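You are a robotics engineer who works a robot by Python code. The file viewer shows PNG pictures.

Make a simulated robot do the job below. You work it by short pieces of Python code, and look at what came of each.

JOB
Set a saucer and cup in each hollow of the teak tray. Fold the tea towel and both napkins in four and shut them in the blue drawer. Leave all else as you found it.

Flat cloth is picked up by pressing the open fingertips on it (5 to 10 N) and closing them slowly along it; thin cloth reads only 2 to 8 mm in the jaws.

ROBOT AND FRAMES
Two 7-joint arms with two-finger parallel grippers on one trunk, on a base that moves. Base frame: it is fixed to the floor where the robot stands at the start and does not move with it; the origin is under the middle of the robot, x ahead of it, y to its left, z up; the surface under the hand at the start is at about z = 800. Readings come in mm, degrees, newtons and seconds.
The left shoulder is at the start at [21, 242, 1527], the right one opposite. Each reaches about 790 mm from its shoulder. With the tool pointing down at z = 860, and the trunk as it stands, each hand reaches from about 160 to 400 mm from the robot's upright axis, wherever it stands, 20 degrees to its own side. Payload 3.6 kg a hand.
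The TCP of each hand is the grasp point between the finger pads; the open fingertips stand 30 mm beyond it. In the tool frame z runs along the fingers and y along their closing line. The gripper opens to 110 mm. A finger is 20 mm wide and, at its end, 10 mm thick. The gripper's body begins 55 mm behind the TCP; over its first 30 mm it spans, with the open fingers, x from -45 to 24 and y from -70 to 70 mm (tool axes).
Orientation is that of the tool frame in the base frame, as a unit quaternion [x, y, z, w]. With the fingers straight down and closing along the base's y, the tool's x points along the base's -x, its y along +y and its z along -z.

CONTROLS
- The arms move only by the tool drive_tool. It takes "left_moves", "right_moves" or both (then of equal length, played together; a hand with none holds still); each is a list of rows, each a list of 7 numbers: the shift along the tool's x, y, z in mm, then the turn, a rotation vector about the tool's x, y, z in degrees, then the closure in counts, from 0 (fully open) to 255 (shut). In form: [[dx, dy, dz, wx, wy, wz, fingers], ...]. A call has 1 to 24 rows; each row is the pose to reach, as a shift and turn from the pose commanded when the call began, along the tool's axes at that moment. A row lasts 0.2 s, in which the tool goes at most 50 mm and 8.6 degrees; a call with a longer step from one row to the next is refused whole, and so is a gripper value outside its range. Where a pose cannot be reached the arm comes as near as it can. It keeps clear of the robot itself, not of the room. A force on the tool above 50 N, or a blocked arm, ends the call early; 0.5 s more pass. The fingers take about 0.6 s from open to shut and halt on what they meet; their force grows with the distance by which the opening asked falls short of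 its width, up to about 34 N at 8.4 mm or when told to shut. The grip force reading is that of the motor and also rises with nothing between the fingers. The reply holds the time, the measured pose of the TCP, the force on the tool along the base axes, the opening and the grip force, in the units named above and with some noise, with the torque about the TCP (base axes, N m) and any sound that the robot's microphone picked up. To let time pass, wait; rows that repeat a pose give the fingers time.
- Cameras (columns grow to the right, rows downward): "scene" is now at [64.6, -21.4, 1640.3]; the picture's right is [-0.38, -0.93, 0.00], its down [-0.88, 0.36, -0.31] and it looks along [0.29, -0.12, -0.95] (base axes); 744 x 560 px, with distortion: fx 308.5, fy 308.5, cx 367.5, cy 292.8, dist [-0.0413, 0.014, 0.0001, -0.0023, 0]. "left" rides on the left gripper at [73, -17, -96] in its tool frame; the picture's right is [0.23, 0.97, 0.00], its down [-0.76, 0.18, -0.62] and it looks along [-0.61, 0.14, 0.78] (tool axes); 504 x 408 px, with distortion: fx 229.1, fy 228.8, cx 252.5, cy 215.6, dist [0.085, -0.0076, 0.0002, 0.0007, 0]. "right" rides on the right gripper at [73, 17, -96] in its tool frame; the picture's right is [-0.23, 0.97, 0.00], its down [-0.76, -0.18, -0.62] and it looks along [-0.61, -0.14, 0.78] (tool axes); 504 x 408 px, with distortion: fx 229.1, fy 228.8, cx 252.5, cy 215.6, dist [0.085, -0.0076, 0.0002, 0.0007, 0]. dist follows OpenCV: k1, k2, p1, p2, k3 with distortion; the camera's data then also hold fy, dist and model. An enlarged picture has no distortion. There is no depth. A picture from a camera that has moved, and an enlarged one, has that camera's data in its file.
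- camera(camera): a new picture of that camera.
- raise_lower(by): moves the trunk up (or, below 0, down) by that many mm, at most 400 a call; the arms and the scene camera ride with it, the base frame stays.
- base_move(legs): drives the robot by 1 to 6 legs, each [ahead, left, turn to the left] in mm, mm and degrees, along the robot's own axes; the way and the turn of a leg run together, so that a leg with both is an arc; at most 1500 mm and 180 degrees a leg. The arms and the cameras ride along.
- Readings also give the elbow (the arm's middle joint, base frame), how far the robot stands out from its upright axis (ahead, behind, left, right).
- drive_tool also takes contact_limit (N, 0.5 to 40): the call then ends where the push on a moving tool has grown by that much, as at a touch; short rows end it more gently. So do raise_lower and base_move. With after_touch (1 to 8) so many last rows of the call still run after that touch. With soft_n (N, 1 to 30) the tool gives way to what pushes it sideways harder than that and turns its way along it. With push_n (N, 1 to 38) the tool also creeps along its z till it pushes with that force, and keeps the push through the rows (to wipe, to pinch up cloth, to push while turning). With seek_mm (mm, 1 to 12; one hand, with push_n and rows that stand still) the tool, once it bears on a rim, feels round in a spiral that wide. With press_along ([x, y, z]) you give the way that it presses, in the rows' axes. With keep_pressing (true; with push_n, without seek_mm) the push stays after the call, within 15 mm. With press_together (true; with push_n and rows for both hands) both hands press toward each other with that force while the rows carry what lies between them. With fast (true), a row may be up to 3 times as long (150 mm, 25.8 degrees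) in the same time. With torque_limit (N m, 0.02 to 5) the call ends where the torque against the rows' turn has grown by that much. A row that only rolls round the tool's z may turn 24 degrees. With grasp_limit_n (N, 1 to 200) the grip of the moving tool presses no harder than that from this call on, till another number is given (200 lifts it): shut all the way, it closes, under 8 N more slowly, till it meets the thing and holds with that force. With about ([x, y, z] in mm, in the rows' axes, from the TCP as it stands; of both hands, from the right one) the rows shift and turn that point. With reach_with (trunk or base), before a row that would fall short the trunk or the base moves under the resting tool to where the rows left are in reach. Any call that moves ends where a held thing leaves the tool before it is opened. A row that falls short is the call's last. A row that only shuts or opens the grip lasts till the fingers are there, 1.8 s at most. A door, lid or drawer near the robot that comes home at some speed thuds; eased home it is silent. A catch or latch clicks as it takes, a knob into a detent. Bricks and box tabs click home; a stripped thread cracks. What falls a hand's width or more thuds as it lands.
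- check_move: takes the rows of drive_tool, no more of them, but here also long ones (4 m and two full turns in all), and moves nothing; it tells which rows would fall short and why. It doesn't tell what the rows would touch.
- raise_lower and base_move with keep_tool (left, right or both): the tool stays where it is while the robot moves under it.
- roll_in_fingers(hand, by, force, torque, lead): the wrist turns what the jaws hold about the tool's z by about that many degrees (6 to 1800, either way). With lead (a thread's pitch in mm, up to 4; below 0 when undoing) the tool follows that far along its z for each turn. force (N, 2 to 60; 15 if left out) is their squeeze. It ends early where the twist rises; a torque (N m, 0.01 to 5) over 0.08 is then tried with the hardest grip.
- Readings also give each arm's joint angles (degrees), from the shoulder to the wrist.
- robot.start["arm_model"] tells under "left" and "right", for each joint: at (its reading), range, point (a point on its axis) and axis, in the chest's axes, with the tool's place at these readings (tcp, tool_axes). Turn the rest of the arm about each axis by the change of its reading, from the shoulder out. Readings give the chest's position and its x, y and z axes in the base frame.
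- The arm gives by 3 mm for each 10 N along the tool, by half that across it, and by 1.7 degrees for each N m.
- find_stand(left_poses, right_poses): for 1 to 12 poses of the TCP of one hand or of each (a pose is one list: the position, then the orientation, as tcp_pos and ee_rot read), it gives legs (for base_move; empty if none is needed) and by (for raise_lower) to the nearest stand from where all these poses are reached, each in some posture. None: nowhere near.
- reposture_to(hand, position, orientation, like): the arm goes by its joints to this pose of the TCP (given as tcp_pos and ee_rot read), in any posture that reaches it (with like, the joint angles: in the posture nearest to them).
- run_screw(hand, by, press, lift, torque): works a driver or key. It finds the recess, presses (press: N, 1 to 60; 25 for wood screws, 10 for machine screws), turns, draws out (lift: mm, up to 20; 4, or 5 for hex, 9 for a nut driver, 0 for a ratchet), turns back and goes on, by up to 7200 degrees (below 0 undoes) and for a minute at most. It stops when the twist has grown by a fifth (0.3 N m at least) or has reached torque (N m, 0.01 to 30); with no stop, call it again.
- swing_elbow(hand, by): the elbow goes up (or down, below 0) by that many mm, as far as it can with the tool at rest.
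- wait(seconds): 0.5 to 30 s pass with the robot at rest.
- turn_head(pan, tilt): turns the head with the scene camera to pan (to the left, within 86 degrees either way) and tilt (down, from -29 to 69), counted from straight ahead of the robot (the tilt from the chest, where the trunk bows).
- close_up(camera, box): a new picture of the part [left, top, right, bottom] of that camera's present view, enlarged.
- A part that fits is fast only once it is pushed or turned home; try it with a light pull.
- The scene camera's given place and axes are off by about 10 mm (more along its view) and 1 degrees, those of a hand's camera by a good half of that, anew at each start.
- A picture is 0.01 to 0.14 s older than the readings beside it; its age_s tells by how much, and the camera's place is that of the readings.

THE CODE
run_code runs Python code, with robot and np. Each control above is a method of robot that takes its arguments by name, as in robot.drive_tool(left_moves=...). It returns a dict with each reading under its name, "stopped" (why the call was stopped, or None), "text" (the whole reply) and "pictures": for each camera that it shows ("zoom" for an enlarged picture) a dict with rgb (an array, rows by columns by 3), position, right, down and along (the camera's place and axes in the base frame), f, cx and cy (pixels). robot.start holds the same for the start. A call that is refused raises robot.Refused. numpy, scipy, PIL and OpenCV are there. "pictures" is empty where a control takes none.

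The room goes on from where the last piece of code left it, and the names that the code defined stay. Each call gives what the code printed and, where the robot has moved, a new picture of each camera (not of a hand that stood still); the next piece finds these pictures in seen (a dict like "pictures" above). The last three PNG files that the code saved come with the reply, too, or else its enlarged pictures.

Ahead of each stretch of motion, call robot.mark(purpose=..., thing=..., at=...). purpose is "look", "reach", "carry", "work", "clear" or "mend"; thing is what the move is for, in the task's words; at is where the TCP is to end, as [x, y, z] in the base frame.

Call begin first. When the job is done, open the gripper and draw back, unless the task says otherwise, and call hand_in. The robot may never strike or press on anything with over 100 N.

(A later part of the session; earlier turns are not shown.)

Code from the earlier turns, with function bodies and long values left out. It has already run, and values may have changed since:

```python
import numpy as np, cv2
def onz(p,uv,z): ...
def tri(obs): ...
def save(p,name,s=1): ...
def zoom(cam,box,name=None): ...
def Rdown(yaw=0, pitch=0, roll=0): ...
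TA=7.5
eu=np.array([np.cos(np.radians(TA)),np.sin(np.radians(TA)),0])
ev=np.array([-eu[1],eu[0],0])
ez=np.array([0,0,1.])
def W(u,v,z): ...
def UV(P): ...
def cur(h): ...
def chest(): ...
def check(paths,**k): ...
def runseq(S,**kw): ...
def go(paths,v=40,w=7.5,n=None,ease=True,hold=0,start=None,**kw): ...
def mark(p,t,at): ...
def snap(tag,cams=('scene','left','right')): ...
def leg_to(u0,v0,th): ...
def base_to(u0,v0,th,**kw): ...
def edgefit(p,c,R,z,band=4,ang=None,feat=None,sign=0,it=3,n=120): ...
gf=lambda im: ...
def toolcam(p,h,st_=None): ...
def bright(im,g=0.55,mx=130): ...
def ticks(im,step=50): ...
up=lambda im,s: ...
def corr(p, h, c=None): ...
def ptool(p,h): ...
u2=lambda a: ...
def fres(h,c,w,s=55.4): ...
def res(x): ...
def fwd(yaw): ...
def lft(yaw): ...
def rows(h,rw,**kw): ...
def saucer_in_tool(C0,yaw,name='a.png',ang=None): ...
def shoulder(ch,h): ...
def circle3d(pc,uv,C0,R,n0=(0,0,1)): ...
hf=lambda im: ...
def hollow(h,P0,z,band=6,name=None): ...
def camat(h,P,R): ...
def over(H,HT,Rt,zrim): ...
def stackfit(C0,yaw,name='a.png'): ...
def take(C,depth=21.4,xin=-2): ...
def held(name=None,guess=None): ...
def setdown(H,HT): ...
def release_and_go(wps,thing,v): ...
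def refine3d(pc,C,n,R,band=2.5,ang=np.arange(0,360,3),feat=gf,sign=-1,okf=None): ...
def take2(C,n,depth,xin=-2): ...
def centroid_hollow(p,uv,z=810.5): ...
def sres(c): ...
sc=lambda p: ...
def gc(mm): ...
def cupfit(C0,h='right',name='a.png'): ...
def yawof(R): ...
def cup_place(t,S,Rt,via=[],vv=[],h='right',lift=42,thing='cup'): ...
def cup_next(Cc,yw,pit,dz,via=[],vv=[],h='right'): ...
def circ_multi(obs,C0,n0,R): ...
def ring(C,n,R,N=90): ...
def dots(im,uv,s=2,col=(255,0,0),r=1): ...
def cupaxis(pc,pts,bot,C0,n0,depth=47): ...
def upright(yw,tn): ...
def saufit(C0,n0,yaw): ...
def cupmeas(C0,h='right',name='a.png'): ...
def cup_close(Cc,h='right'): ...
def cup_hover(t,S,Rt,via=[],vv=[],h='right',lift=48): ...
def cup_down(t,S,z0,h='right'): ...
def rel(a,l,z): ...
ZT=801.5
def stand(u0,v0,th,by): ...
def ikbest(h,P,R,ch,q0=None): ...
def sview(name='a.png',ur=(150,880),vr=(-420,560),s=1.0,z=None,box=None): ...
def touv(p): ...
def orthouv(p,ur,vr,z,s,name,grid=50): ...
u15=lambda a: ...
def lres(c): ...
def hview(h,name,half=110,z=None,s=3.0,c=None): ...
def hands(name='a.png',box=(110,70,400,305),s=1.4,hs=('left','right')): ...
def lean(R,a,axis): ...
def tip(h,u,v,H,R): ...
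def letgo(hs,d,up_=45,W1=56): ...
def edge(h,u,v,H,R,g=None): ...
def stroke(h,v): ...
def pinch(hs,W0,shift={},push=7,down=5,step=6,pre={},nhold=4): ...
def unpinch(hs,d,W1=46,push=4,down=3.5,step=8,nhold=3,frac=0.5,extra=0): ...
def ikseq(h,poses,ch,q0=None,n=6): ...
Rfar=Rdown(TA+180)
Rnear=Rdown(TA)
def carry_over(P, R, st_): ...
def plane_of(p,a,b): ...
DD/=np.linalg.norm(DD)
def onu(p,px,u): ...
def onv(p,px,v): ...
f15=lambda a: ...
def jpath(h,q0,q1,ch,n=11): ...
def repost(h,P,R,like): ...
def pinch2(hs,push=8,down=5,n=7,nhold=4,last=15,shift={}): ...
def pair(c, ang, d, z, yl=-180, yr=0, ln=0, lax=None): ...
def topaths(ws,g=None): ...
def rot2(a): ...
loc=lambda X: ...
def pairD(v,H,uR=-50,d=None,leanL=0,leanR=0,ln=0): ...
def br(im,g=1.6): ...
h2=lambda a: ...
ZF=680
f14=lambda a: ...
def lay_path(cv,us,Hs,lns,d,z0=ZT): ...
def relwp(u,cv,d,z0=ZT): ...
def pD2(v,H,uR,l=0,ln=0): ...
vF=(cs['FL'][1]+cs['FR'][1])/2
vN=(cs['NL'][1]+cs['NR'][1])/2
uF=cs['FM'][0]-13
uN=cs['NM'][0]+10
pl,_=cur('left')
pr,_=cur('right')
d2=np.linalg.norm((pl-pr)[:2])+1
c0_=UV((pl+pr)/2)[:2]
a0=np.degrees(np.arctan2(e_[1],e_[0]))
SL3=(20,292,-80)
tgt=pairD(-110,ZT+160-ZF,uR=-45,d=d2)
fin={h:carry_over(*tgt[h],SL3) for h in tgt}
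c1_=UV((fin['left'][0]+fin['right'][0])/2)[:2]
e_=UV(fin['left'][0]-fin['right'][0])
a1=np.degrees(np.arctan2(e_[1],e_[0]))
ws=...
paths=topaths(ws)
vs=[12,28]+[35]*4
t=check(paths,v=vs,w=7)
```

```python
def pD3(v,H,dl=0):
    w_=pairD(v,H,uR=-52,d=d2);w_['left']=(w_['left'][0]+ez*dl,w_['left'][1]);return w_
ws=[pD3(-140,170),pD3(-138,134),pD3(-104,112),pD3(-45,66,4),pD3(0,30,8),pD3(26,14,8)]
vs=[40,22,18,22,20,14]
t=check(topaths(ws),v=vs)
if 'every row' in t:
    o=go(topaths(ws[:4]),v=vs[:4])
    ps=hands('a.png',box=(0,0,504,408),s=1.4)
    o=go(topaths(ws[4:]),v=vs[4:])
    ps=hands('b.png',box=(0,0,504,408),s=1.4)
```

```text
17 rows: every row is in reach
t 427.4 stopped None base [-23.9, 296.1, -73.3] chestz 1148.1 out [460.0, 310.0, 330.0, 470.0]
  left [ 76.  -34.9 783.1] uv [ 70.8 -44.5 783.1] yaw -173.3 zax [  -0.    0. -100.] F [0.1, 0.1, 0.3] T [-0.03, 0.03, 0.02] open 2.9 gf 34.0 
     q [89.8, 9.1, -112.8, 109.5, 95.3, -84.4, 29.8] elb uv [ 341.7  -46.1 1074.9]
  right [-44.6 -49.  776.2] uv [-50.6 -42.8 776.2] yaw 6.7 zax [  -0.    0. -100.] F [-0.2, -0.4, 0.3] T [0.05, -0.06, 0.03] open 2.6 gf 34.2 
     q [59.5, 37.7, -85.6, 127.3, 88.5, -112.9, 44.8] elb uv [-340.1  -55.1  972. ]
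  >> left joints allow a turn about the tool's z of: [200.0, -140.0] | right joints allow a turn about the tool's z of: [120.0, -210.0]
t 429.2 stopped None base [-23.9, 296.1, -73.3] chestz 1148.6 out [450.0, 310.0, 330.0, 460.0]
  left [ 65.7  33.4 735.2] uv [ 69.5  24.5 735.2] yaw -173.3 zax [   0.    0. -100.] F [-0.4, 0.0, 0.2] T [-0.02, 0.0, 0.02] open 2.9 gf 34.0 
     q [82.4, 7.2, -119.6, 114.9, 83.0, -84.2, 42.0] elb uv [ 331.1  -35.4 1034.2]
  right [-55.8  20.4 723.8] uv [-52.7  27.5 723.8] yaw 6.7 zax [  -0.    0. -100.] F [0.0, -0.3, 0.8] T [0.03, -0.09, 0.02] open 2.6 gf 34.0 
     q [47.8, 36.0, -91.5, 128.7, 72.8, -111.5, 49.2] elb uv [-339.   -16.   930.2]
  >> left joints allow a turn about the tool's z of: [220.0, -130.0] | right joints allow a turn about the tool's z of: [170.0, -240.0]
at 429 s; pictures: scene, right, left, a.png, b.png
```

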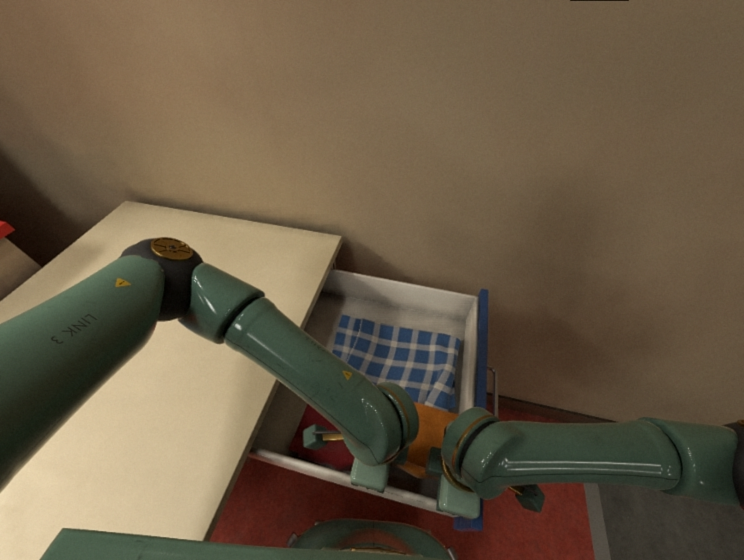

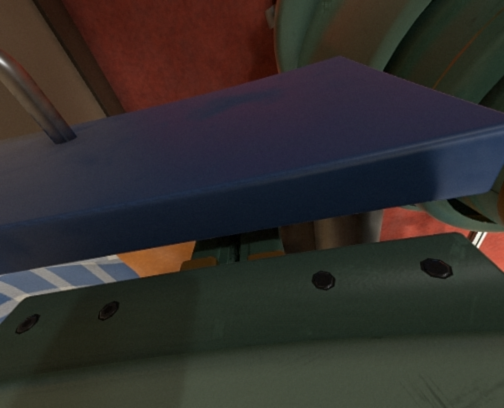

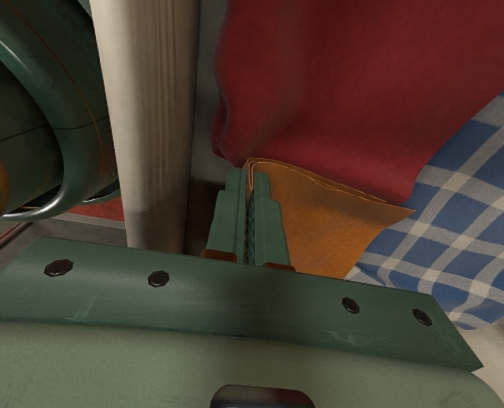

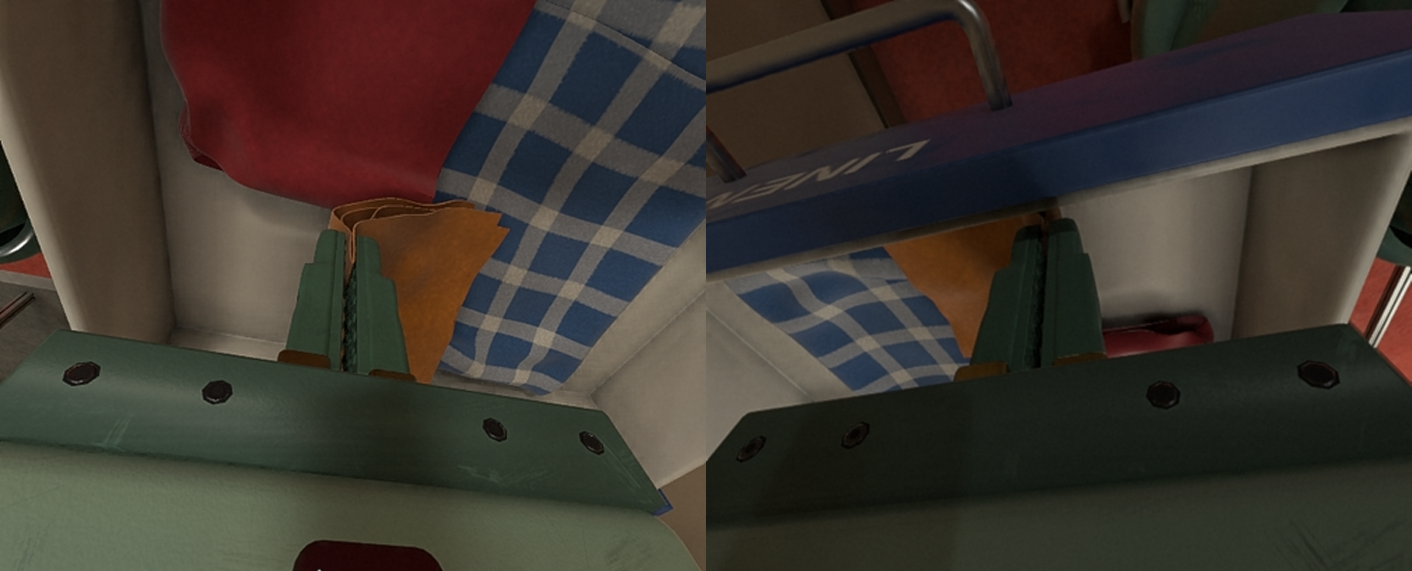

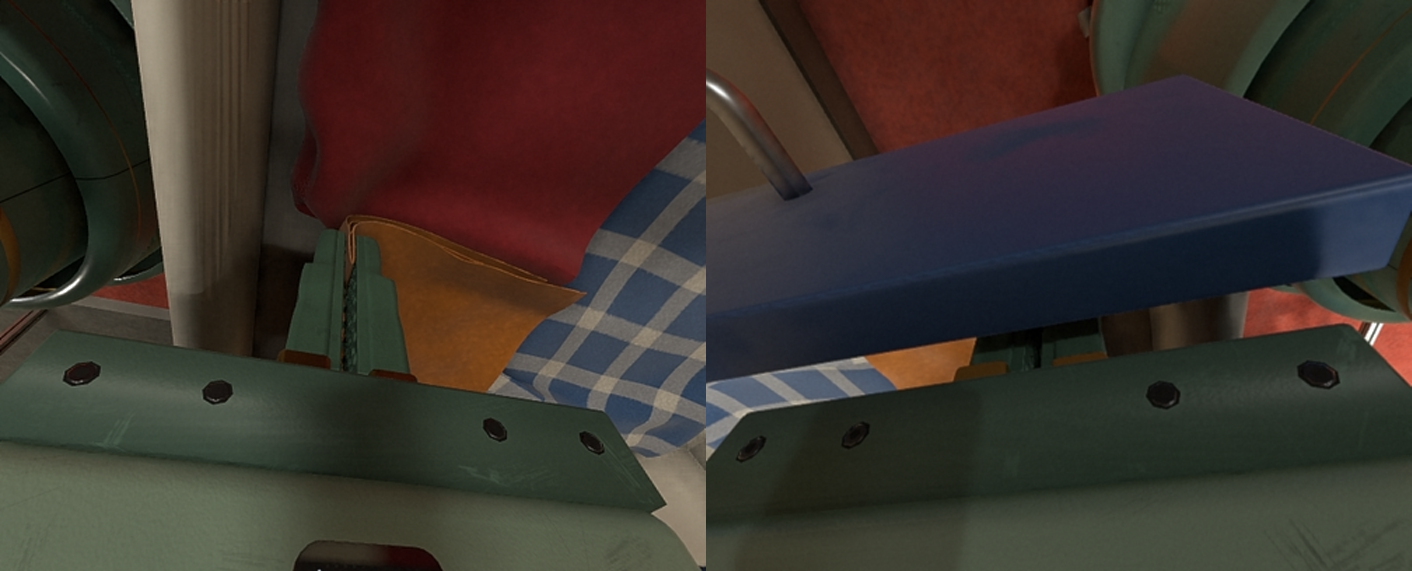

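```python
paths={}
for h in ('left','right'):
    P,R=cur(h)
    paths[h]=[(P+ev*5+ez*1,R,gc(14)),(P+ev*10+ez*6,R,gc(16)),(P+ev*10+ez*26,R,gc(16)),(P-ev*0+ez*75,R,gc(22))]
paths['left']+=[(W(170,-40,885),Rdown(TA-178),gc(40))]
paths['right']+=[(W(-150,-50,860),Rdown(TA+10),gc(36))]
vs=[6,7,14,30,42]
t=check(paths,v=vs,w=8.3)
mark('clear','orange napkin',paths['right'][-1][0])
if 'every row' in t:
    o=go(paths,v=vs,w=8.3)
    ps=hands('b.png',box=(0,0,504,408),s=1.4)
    p=sc(zoom('scene',(255,290,505,520)));save(up(br(p['rgb'],1.4),1.4),'a.png')
```

```text
10 rows: every row is in reach
t 432.6 stopped None base [-23.9, 296.1, -73.3] chestz 1149.4 out [440.0, 310.0, 440.0, 560.0]
  left [172.6 -16.8 885. ] uv [168.9 -39.2 885. ] yaw -170.6 zax [  -0.   -0. -100.] F [0.1, 0.2, 0.3] T [-0.03, 0.01, -0.01] open 41.1 gf 0.2 
     q [104.3, 30.0, -108.8, 128.4, 108.0, -88.8, 27.5] elb uv [ 445.9   -7.5 1155.1]
  right [-142.   -69.3  860.5] uv [-149.8  -50.2  860.5] yaw 17.5 zax [   0.   -0. -100.] F [-0.3, -0.6, 0.2] T [0.1, -0.05, -0.01] open 34.6 gf 0.0 
     q [65.2, 60.6, -76.2, 142.9, 103.1, -113.4, 26.3] elb uv [-438.1  -17.9 1049. ]
  >> left joints allow a turn about the tool's z of: [210.0, -150.0] | right joints allow a turn about the tool's z of: [140.0, -200.0]
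at 433 s; pictures: scene, right, left, b.png, a.png
```

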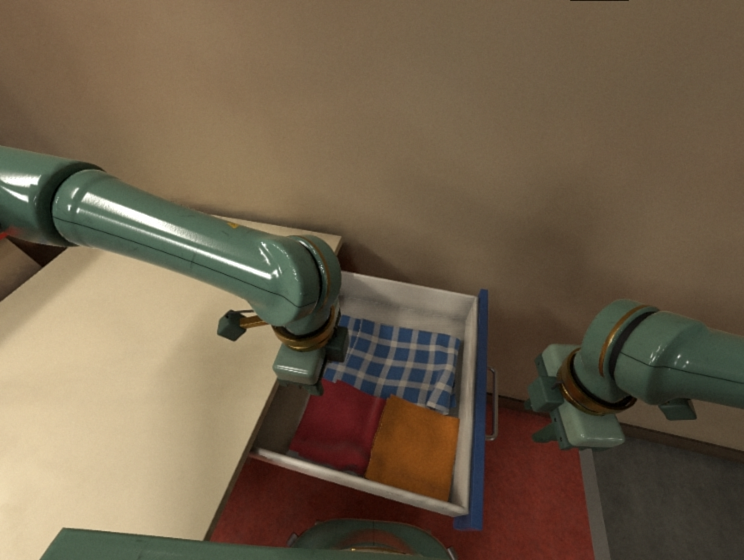

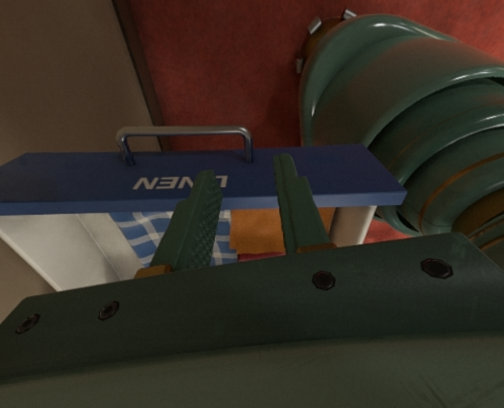

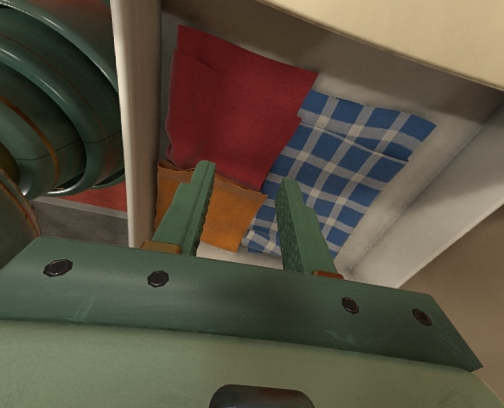

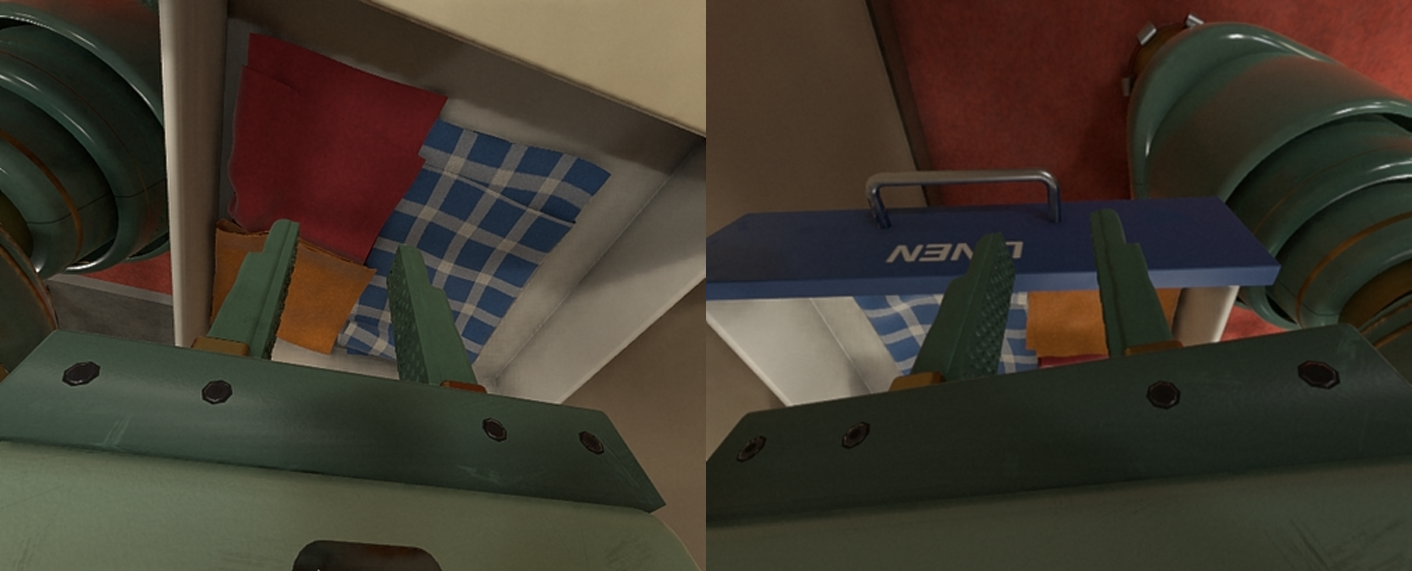

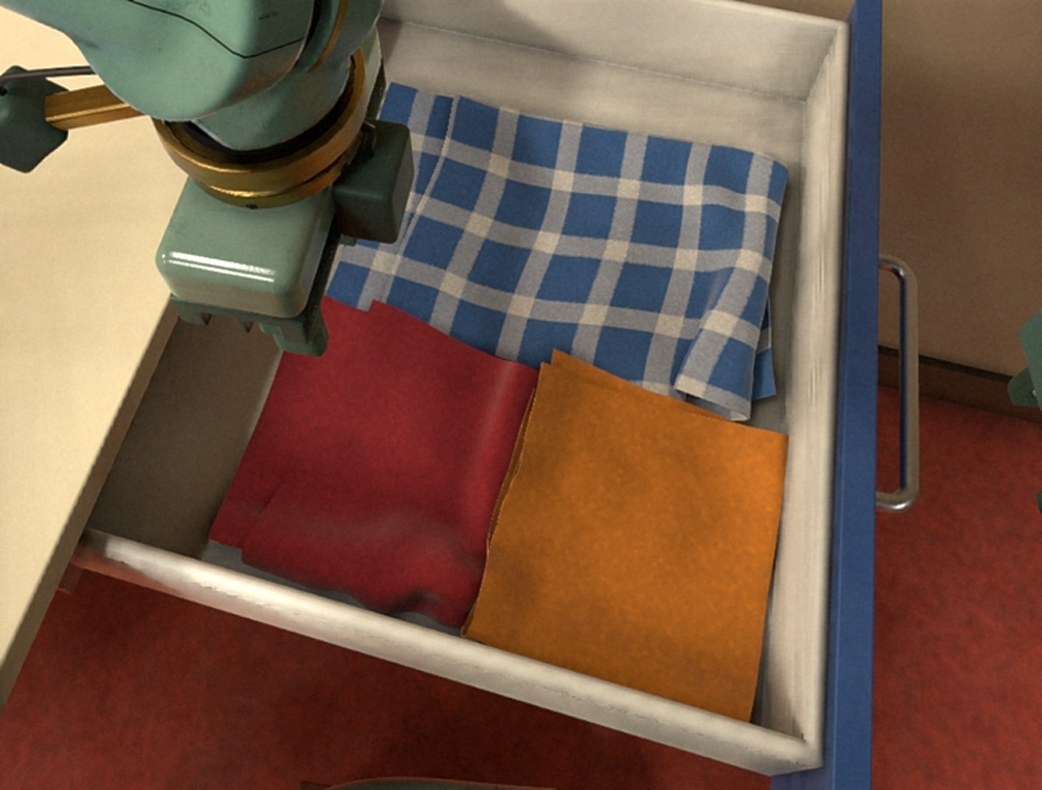

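```python
za=corr(zoom('left',(150,10,350,200)),'left');save(up(br(za['rgb'],2.0),2),'a.png')
zb=corr(zoom('left',(265,50,345,130)),'left');save(up(br(zb['rgb'],2.0),2),'b.png')
zs=sc(zoom('scene',(290,365,410,480)));save(up(br(zs['rgb'],1.8),1.4),'c.png')
```

```text
at 433 s; pictures: a.png, b.png, c.png
```

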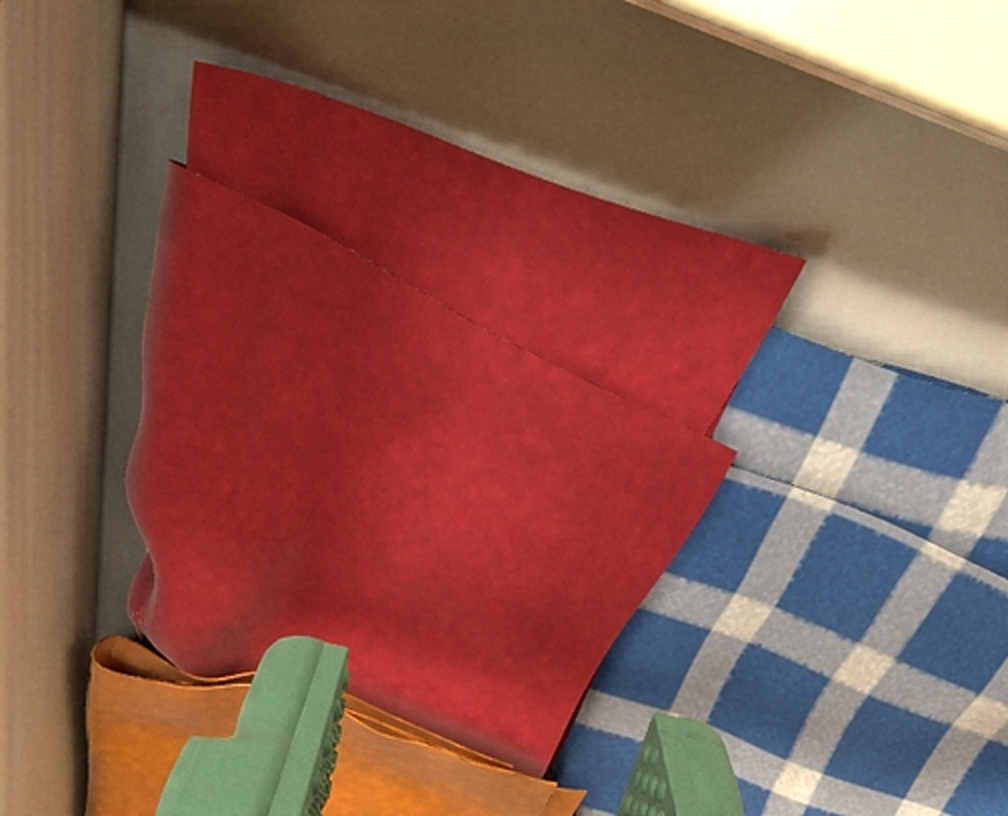

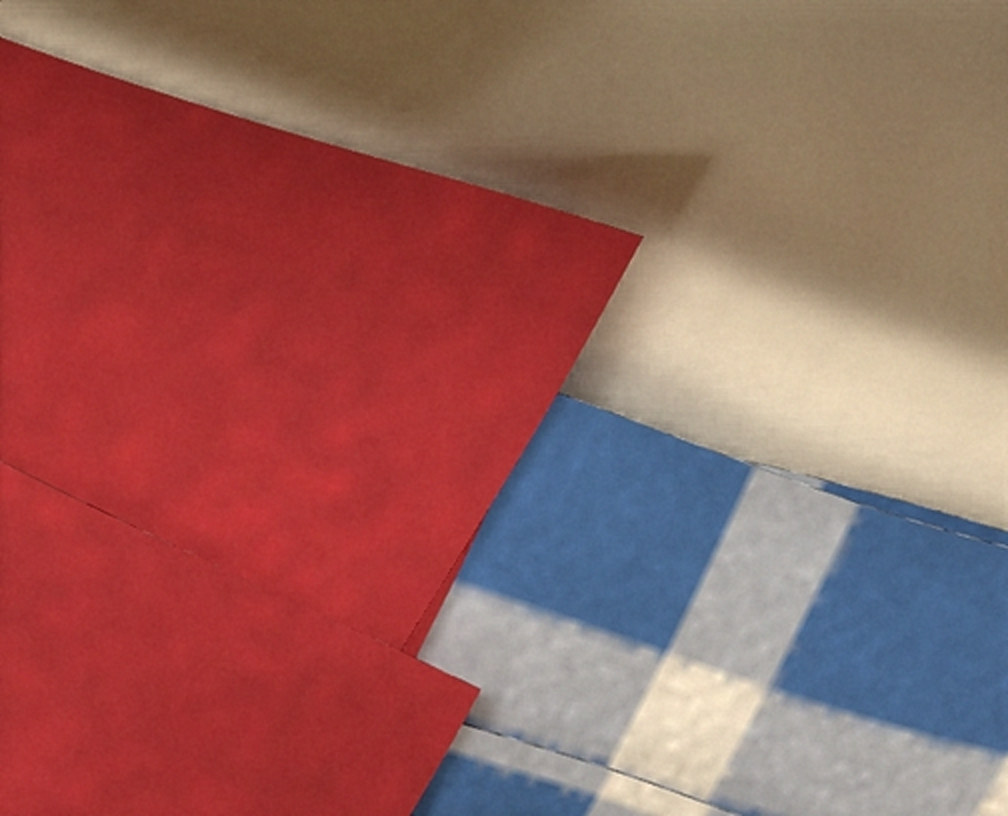

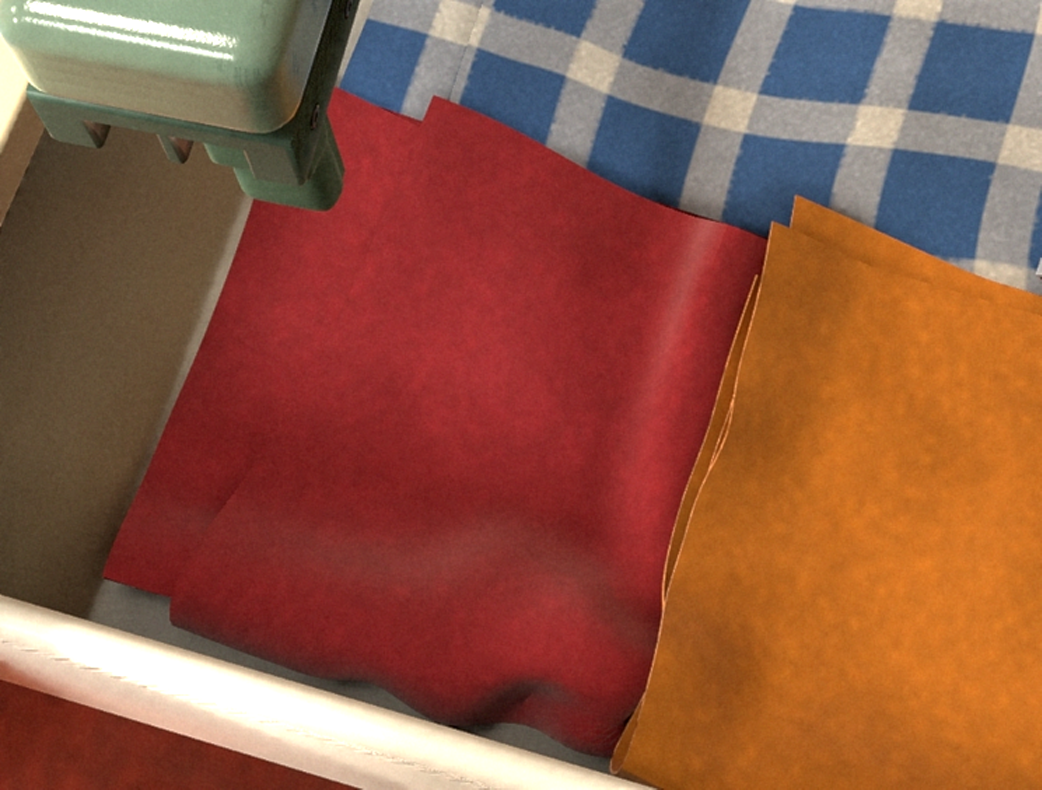

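```python
X,r_=tri([(za,h2((737,452))),(zs,f14((433,96)))]);print('S corner',UV(X),r_)
X2,r_=tri([(za,h2((170,160))),(zs,f14((170,622)))]);print('S near',UV(X2),r_)
X3,r_=tri([(za,h2((195,62))),(zs,f14((104,577)))]);print('L near',UV(X3),r_)
zc=X[2]
for nm,px in (('L corner',(805,260)),('S side edge',(650,595)),('S side edge2',(590,690)),('S free edge',(620,395))): print(nm,UV(onz(za,h2(px),zc)))
```

```text
S corner [ 176.4 -103.6  688.4] [0.7849826424027899, 0.7849826424027466]
S near [202.8  49.2 686.3] [1.294604542327555, 1.2946045423274795]
L near [222.8  43.7 690.3] [1.3797023761612304, 1.3797023761612286]
L corner [ 222.8 -101.8  688.4]
S side edge [132.3 -93.4 688.4]
S side edge2 [ 98.1 -85.5 688.4]
S free edge [182.2 -67.7 688.4]
at 433 s; pictures: none, as the robot has not moved
```

```python
RF_=Rdown(TA-100);dF=eu*np.cos(np.radians(-10))+ev*np.sin(np.radians(-10))
paths={'left':[(W(152,-75,810),Rdown(TA-110),gc(42)),(W(149.3,-87,750),RF_),(W(149.3,-87,724),RF_)]}
mark('mend','red napkin',W(170,-90,720))
t=check(paths,v=[40,30,14],w=8.3)
if 'every row' in t:
    o=go(paths,v=[40,30,14],w=8.3)
    za=corr(zoom('left',(110,70,400,305)),'left');save(up(br(za['rgb'],1.8),1.8),'a.png')
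```

```text
14 rows: every row is in reach
t 435.7 stopped None base [-23.9, 296.1, -73.3] chestz 1149.4 out [460.0, 310.0, 390.0, 560.0]
  left [160.5 -66.9 723.9] uv [150.4 -87.3 723.9] yaw -92.3 zax [   0.   -0. -100.] F [0.2, 0.3, 0.3] T [-0.05, 0.02, -0.01] open 41.1 gf 0.0 
     q [86.5, 18.9, -118.0, 101.2, 88.5, -72.9, 92.2] elb uv [ 392.2  -23.5 1059.1]
  >> left joints allow a turn about the tool's z of: [260.0, -80.0]
at 436 s; pictures: scene, left, a.png
```

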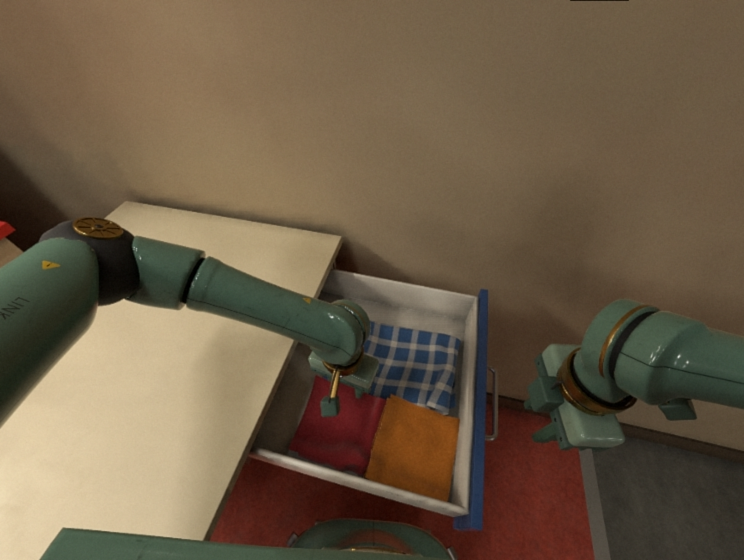

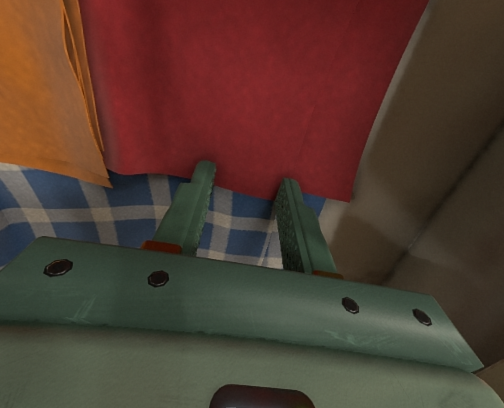

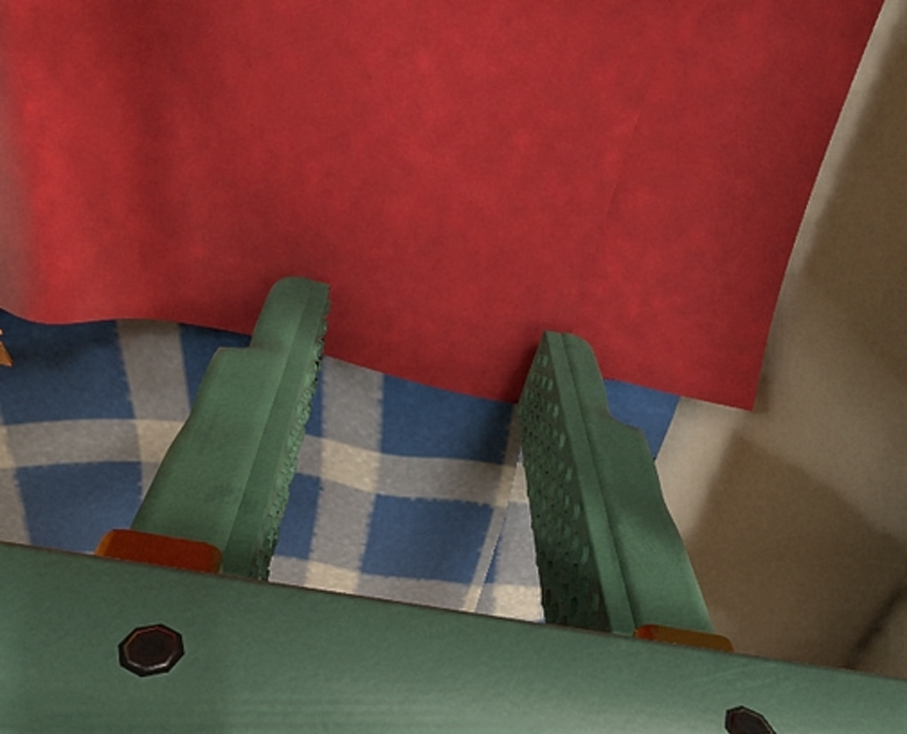

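```python
o=pinch(('left',),41,push=4.5,down=7,step=6,pre={'left':-dF*3})
za=corr(zoom('left',(110,70,400,305)),'left');save(up(br(za['rgb'],1.8),1.8),'a.png')
zs=sc(zoom('scene',(280,350,410,480)));save(up(br(zs['rgb'],1.8),1.2),'c.png')
```

```text
t 443.9 stopped None base [-23.9, 296.1, -73.3] chestz 1149.4 out [460.0, 310.0, 380.0, 560.0]
  left [157.5 -67.1 715.6] uv [147.4 -87.1 715.6] yaw -92.3 zax [   0.   -0. -100.] F [-0.5, 0.0, 4.1] T [-0.08, 0.04, -0.01] open 2.3 gf 8.3 
     q [85.3, 18.2, -118.1, 99.8, 87.4, -72.5, 92.2] elb uv [ 388.2  -24.  1053.1]
  >> left joints allow a turn about the tool's z of: [260.0, -80.0]
at 444 s; pictures: scene, left, a.png, c.png
```

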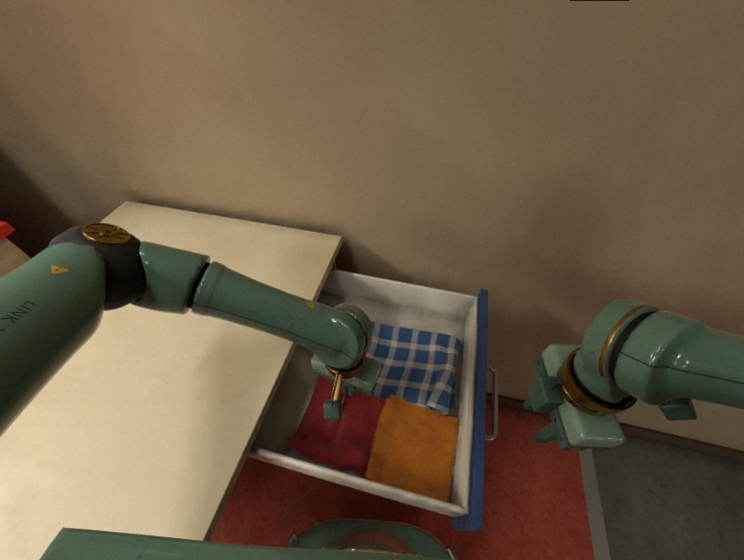

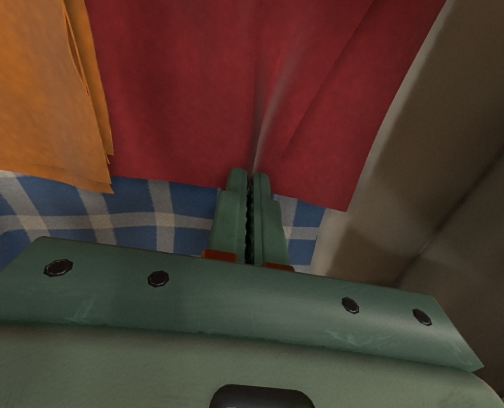

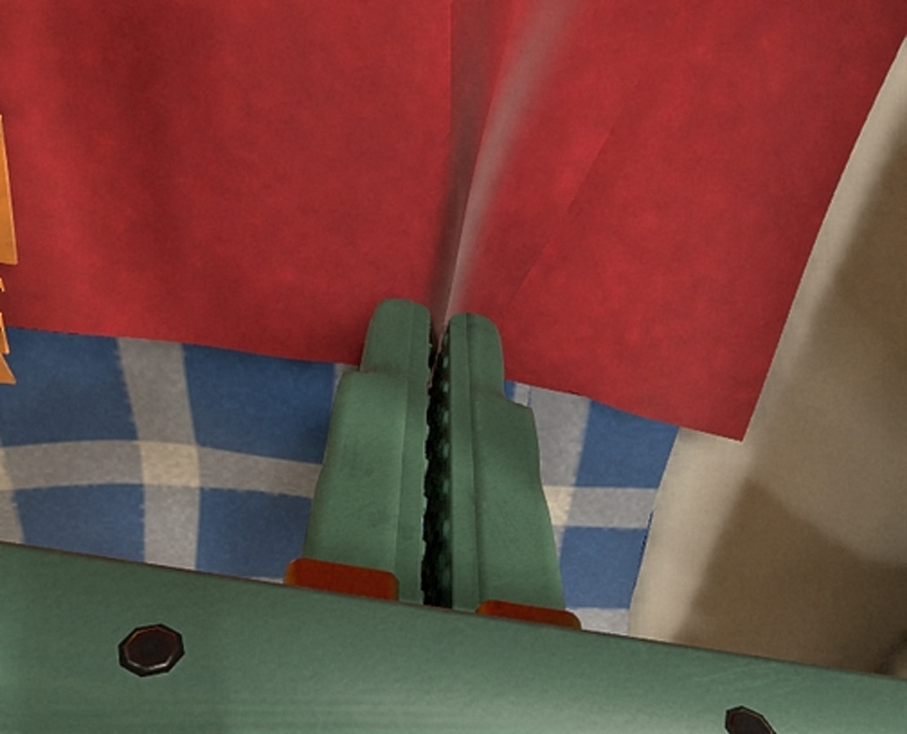

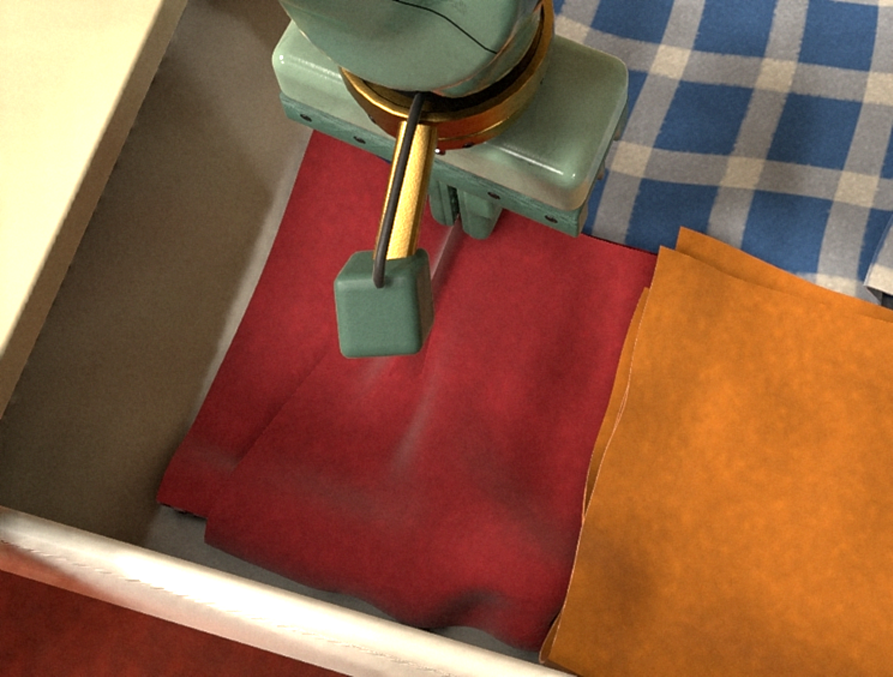

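```python
P,R=cur('left')
o=go({'left':[(P+ez*6+dF*2,R),(P+ez*6+dF*8,R),(P+ez*2+dF*9,R)]},v=7,ease=False)
o=unpinch(('left',),dF,W1=41,push=2.5,down=2.5,step=7,nhold=2)
za=corr(zoom('left',(110,70,400,305)),'left');save(up(br(za['rgb'],1.8),1.8),'a.png')
```

```text
t 444.8 stopped None base [-23.9, 296.1, -73.3] chestz 1149.4 out [460.0, 310.0, 390.0, 560.0]
  left [165.9 -67.4 716.3] uv [155.7 -88.5 716.3] yaw -92.3 zax [   0.   -0. -100.] F [-0.9, 0.1, 2.5] T [-0.04, -0.01, 0.0] open 2.3 gf 8.2 
     q [85.6, 19.5, -118.1, 100.2, 87.4, -72.2, 91.0] elb uv [ 395.6  -20.9 1054.9]
  >> left joints allow a turn about the tool's z of: [260.0, -80.0]
t 446.6 stopped None base [-23.9, 296.1, -73.3] chestz 1149.4 out [460.0, 310.0, 410.0, 560.0]
  left [185.2 -68.3 716.4] uv [174.7 -91.9 716.4] yaw -92.3 zax [   0.    0. -100.] F [-0.6, 0.2, 1.8] T [-0.02, 0.04, -0.01] open 41.1 gf 0.4 
     q [85.9, 22.3, -118.2, 100.6, 87.6, -71.7, 88.4] elb uv [ 408.6  -15.5 1057. ]
  >> left joints allow a turn about the tool's z of: [260.0, -80.0]
at 447 s; pictures: scene, left, a.png
```

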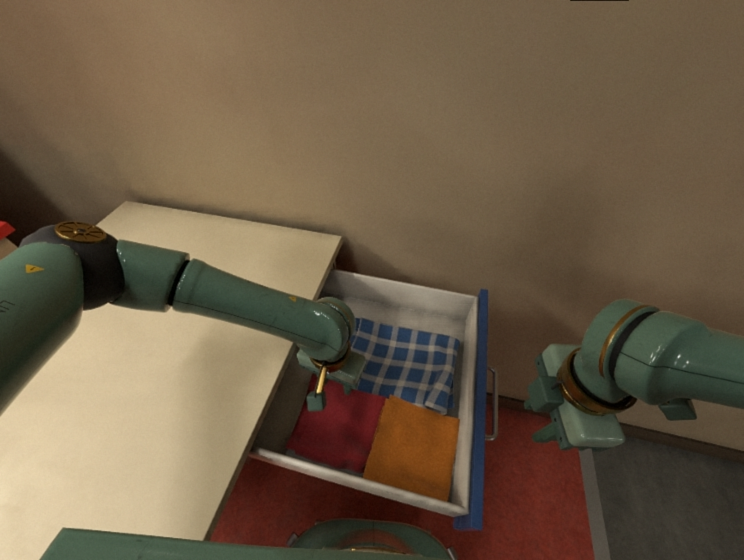

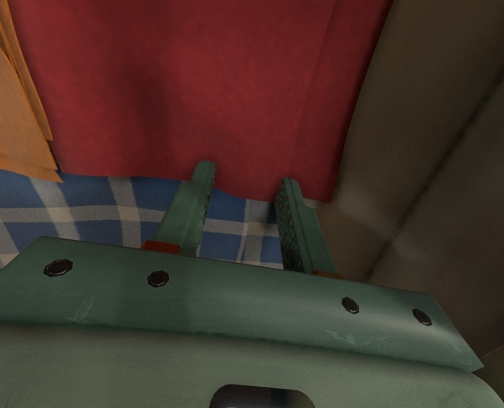

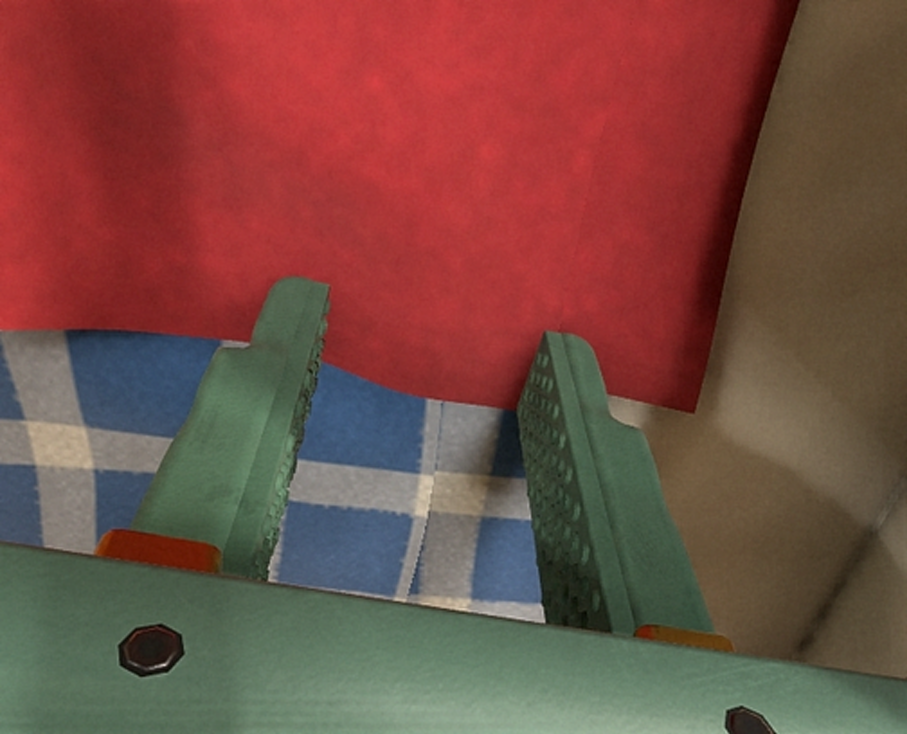

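```python
RP=lean(Rdown(TA-0.9),-55,ev);print(np.round(UV(RP.T),2))
def tp(u,v,z,R): return (W(u,v,z)-R[:,2]*30,R)
P,R=cur('left');pr,Rr=cur('right')
paths={'left':[(P+ez*18-dF*1,R),(P+ez*90-dF*25,R),(W(215,-50,900),Rdown(TA-125)),(W(360,0,935),Rdown(TA-150))],
       'right':[(pr+(-ev*8),Rr),tp(-165,-95,800,lean(Rdown(TA+5),-22,ev))+(gc(20),),tp(-150,-120,755,lean(Rdown(TA),-45,ev))+(255,),tp(-122,-125,738,RP)]}
vs=[12,35,45,45]
t=check(paths,v=vs,w=8)
mark('reach','blue drawer',tp(-104,-125,738,RP)[0])
if 'every row' in t:
    o=go(paths,v=vs,w=8)
    p=sc(zoom('scene',(255,290,505,520)));save(up(br(p['rgb'],1.5),1.4),'a.png')
    orthouv(p,(-110,290),(-330,80),ZF+6,2.0,'b.png')
    check({'right':[tp(252,-130.5,738,RP)]},v=25)
```

```text
[[-0.6  0.  -0.8]
 [ 0.   1.   0. ]
 [ 0.8  0.  -0.6]]
12 rows: every row is in reach
t 449.7 stopped None base [-23.9, 296.1, -73.3] chestz 1149.4 out [440.0, 310.0, 600.0, 590.0]
  left [357.7  47.3 933.7] uv [360.8   0.2 933.7] yaw -142.6 zax [  -0.   -0. -100.] F [-0.2, 0.1, 0.3] T [-0.01, -0.03, -0.01] open 41.1 gf 0.0 
     q [115.9, 74.3, -112.0, 138.7, 117.3, -98.5, 24.6] elb uv [ 575.7  190.5 1164.9]
  right [-128.9 -143.4  755.1] uv [-146.5 -125.3  755.1] yaw 6.9 zax [ 81.  11. -57.] F [-0.6, -0.2, 0.2] T [0.01, -0.1, 0.05] open 0.0 gf 26.3 
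     q [29.3, 65.7, -57.1, 102.9, 133.5, -44.0, -77.0] elb uv [-467.8   63.6 1008. ]
  >> left joints allow a turn about the tool's z of: [200.0, -150.0] | right joints allow a turn about the tool's z of: [270.0, -120.0]
16 rows: every row is in reach
at 450 s; pictures: scene, right, left, a.png, b.png
```

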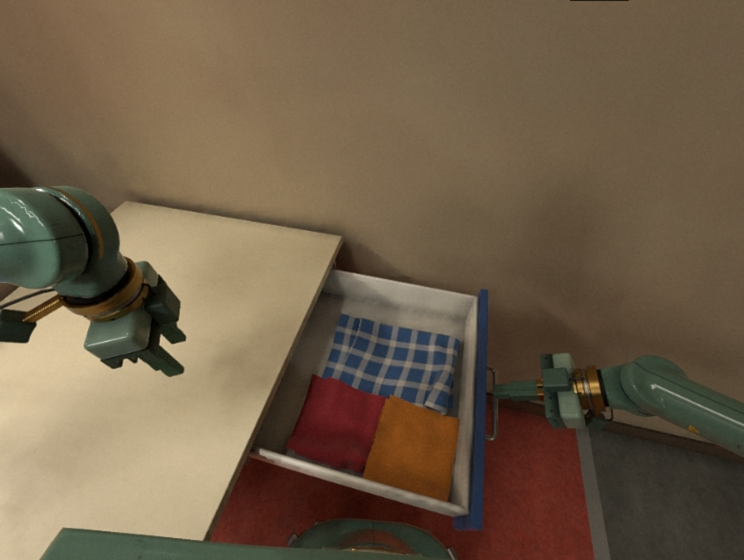

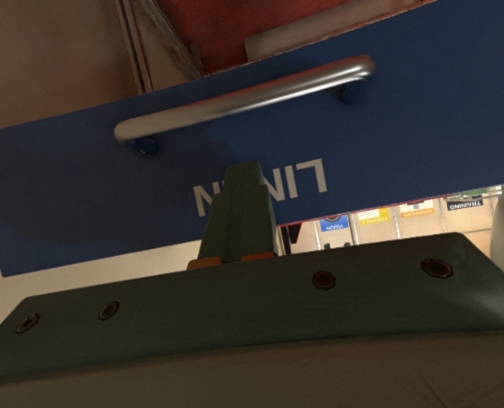

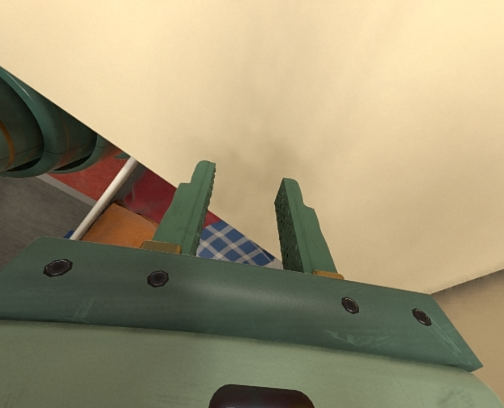

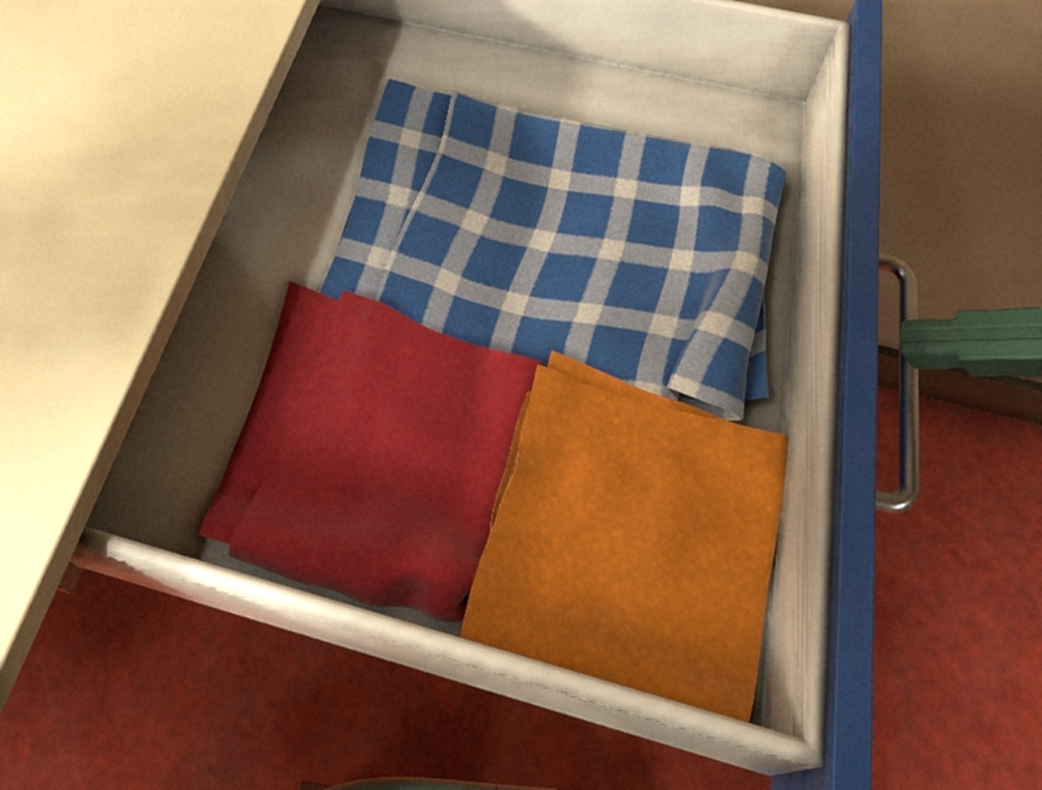

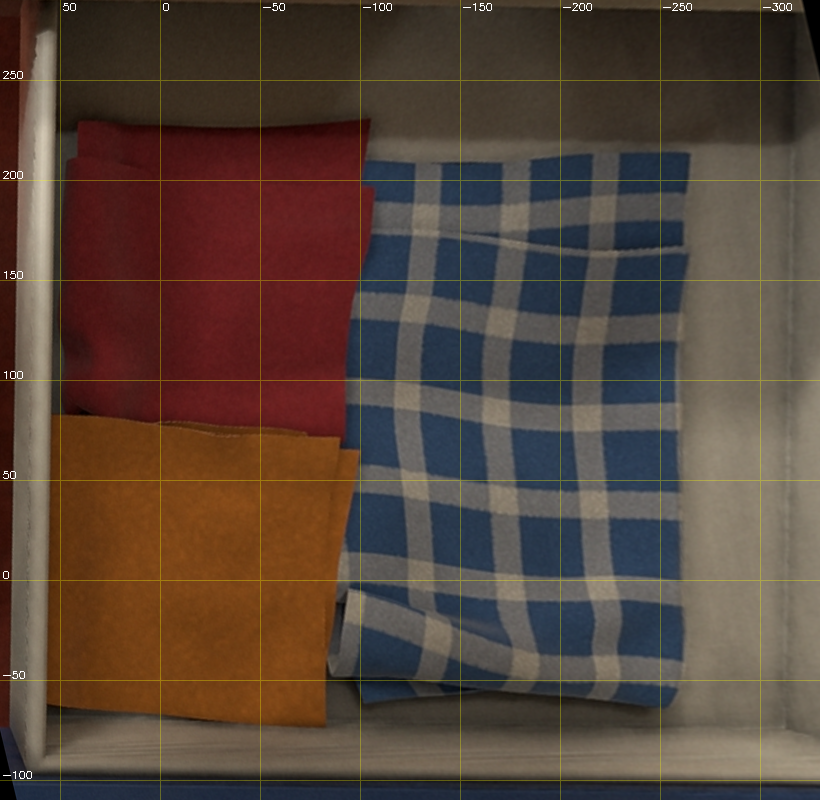

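```python
P,R=cur('right');mark('work','blue drawer',tp(246,-130.5,738,RP)[0])
ss=[8,16,23,32,44,60,80,103,128,153,178,203,228,253,276,296,313,327,338,346]
o=rows('right',[list(R.T@(-DD*s))+[0,0,0,255] for s in ss])
if not o['stopped']:
    P,R=cur('right')
    o=rows('right',[list(R.T@(-DD*s))+[0,0,0,255] for s in np.arange(4,37,4)],contact_limit=8)
    P,R=cur('right');print('tip',UV(P+R[:,2]*30))
    p=sc(zoom('scene',(200,230,420,500)));save(up(br(p['rgb'],1.5),1.4),'a.png')
```

```text
t 454.0 stopped None base [-23.9, 296.1, -73.3] chestz 1149.4 out [500.0, 310.0, 600.0, 360.0]
  right [ 214.2 -103.1  755.4] uv [ 198.9 -130.2  755.4] yaw 6.8 zax [ 81.  11. -58.] F [-0.8, -0.4, -0.9] T [0.01, -0.13, 0.02] open 0.0 gf 26.4 
     q [49.2, 14.6, -73.5, 85.0, 74.5, -39.4, -17.5] elb uv [-226.2  -33.7  910. ]
  >> right joints allow a turn about the tool's z of: [200.0, -340.0]
t 456.1 stopped stopped in row 8 (right hand): the force on the tool changed by as much as was asked; the commanded pose now lies on the row's line, as far along as the tool got base [-23.8, 296.1, -73.3] chestz 1149.4 out [500.0, 310.0, 600.0, 340.0]
  right [ 237.  -101.   755.4] uv [ 221.8 -131.1  755.4] yaw 6.8 zax [ 81.  11. -57.] F [-2.6, -0.3, 1.0] T [0.02, -0.05, 0.06] open 0.0 gf 26.2 
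     q [49.9, 10.5, -73.7, 80.7, 74.1, -39.2, -17.9] elb uv [-203.2  -34.8  910.1]
  >> right joints allow a turn about the tool's z of: [200.0, -350.0] | heard: thud | stopped in row 8 (right hand): the force on the tool changed by as much as was asked; the commanded pose now lies on the row's line, as far along as the tool got
tip [ 246.3 -131.1  738.2]
at 456 s; pictures: scene, right, a.png
```

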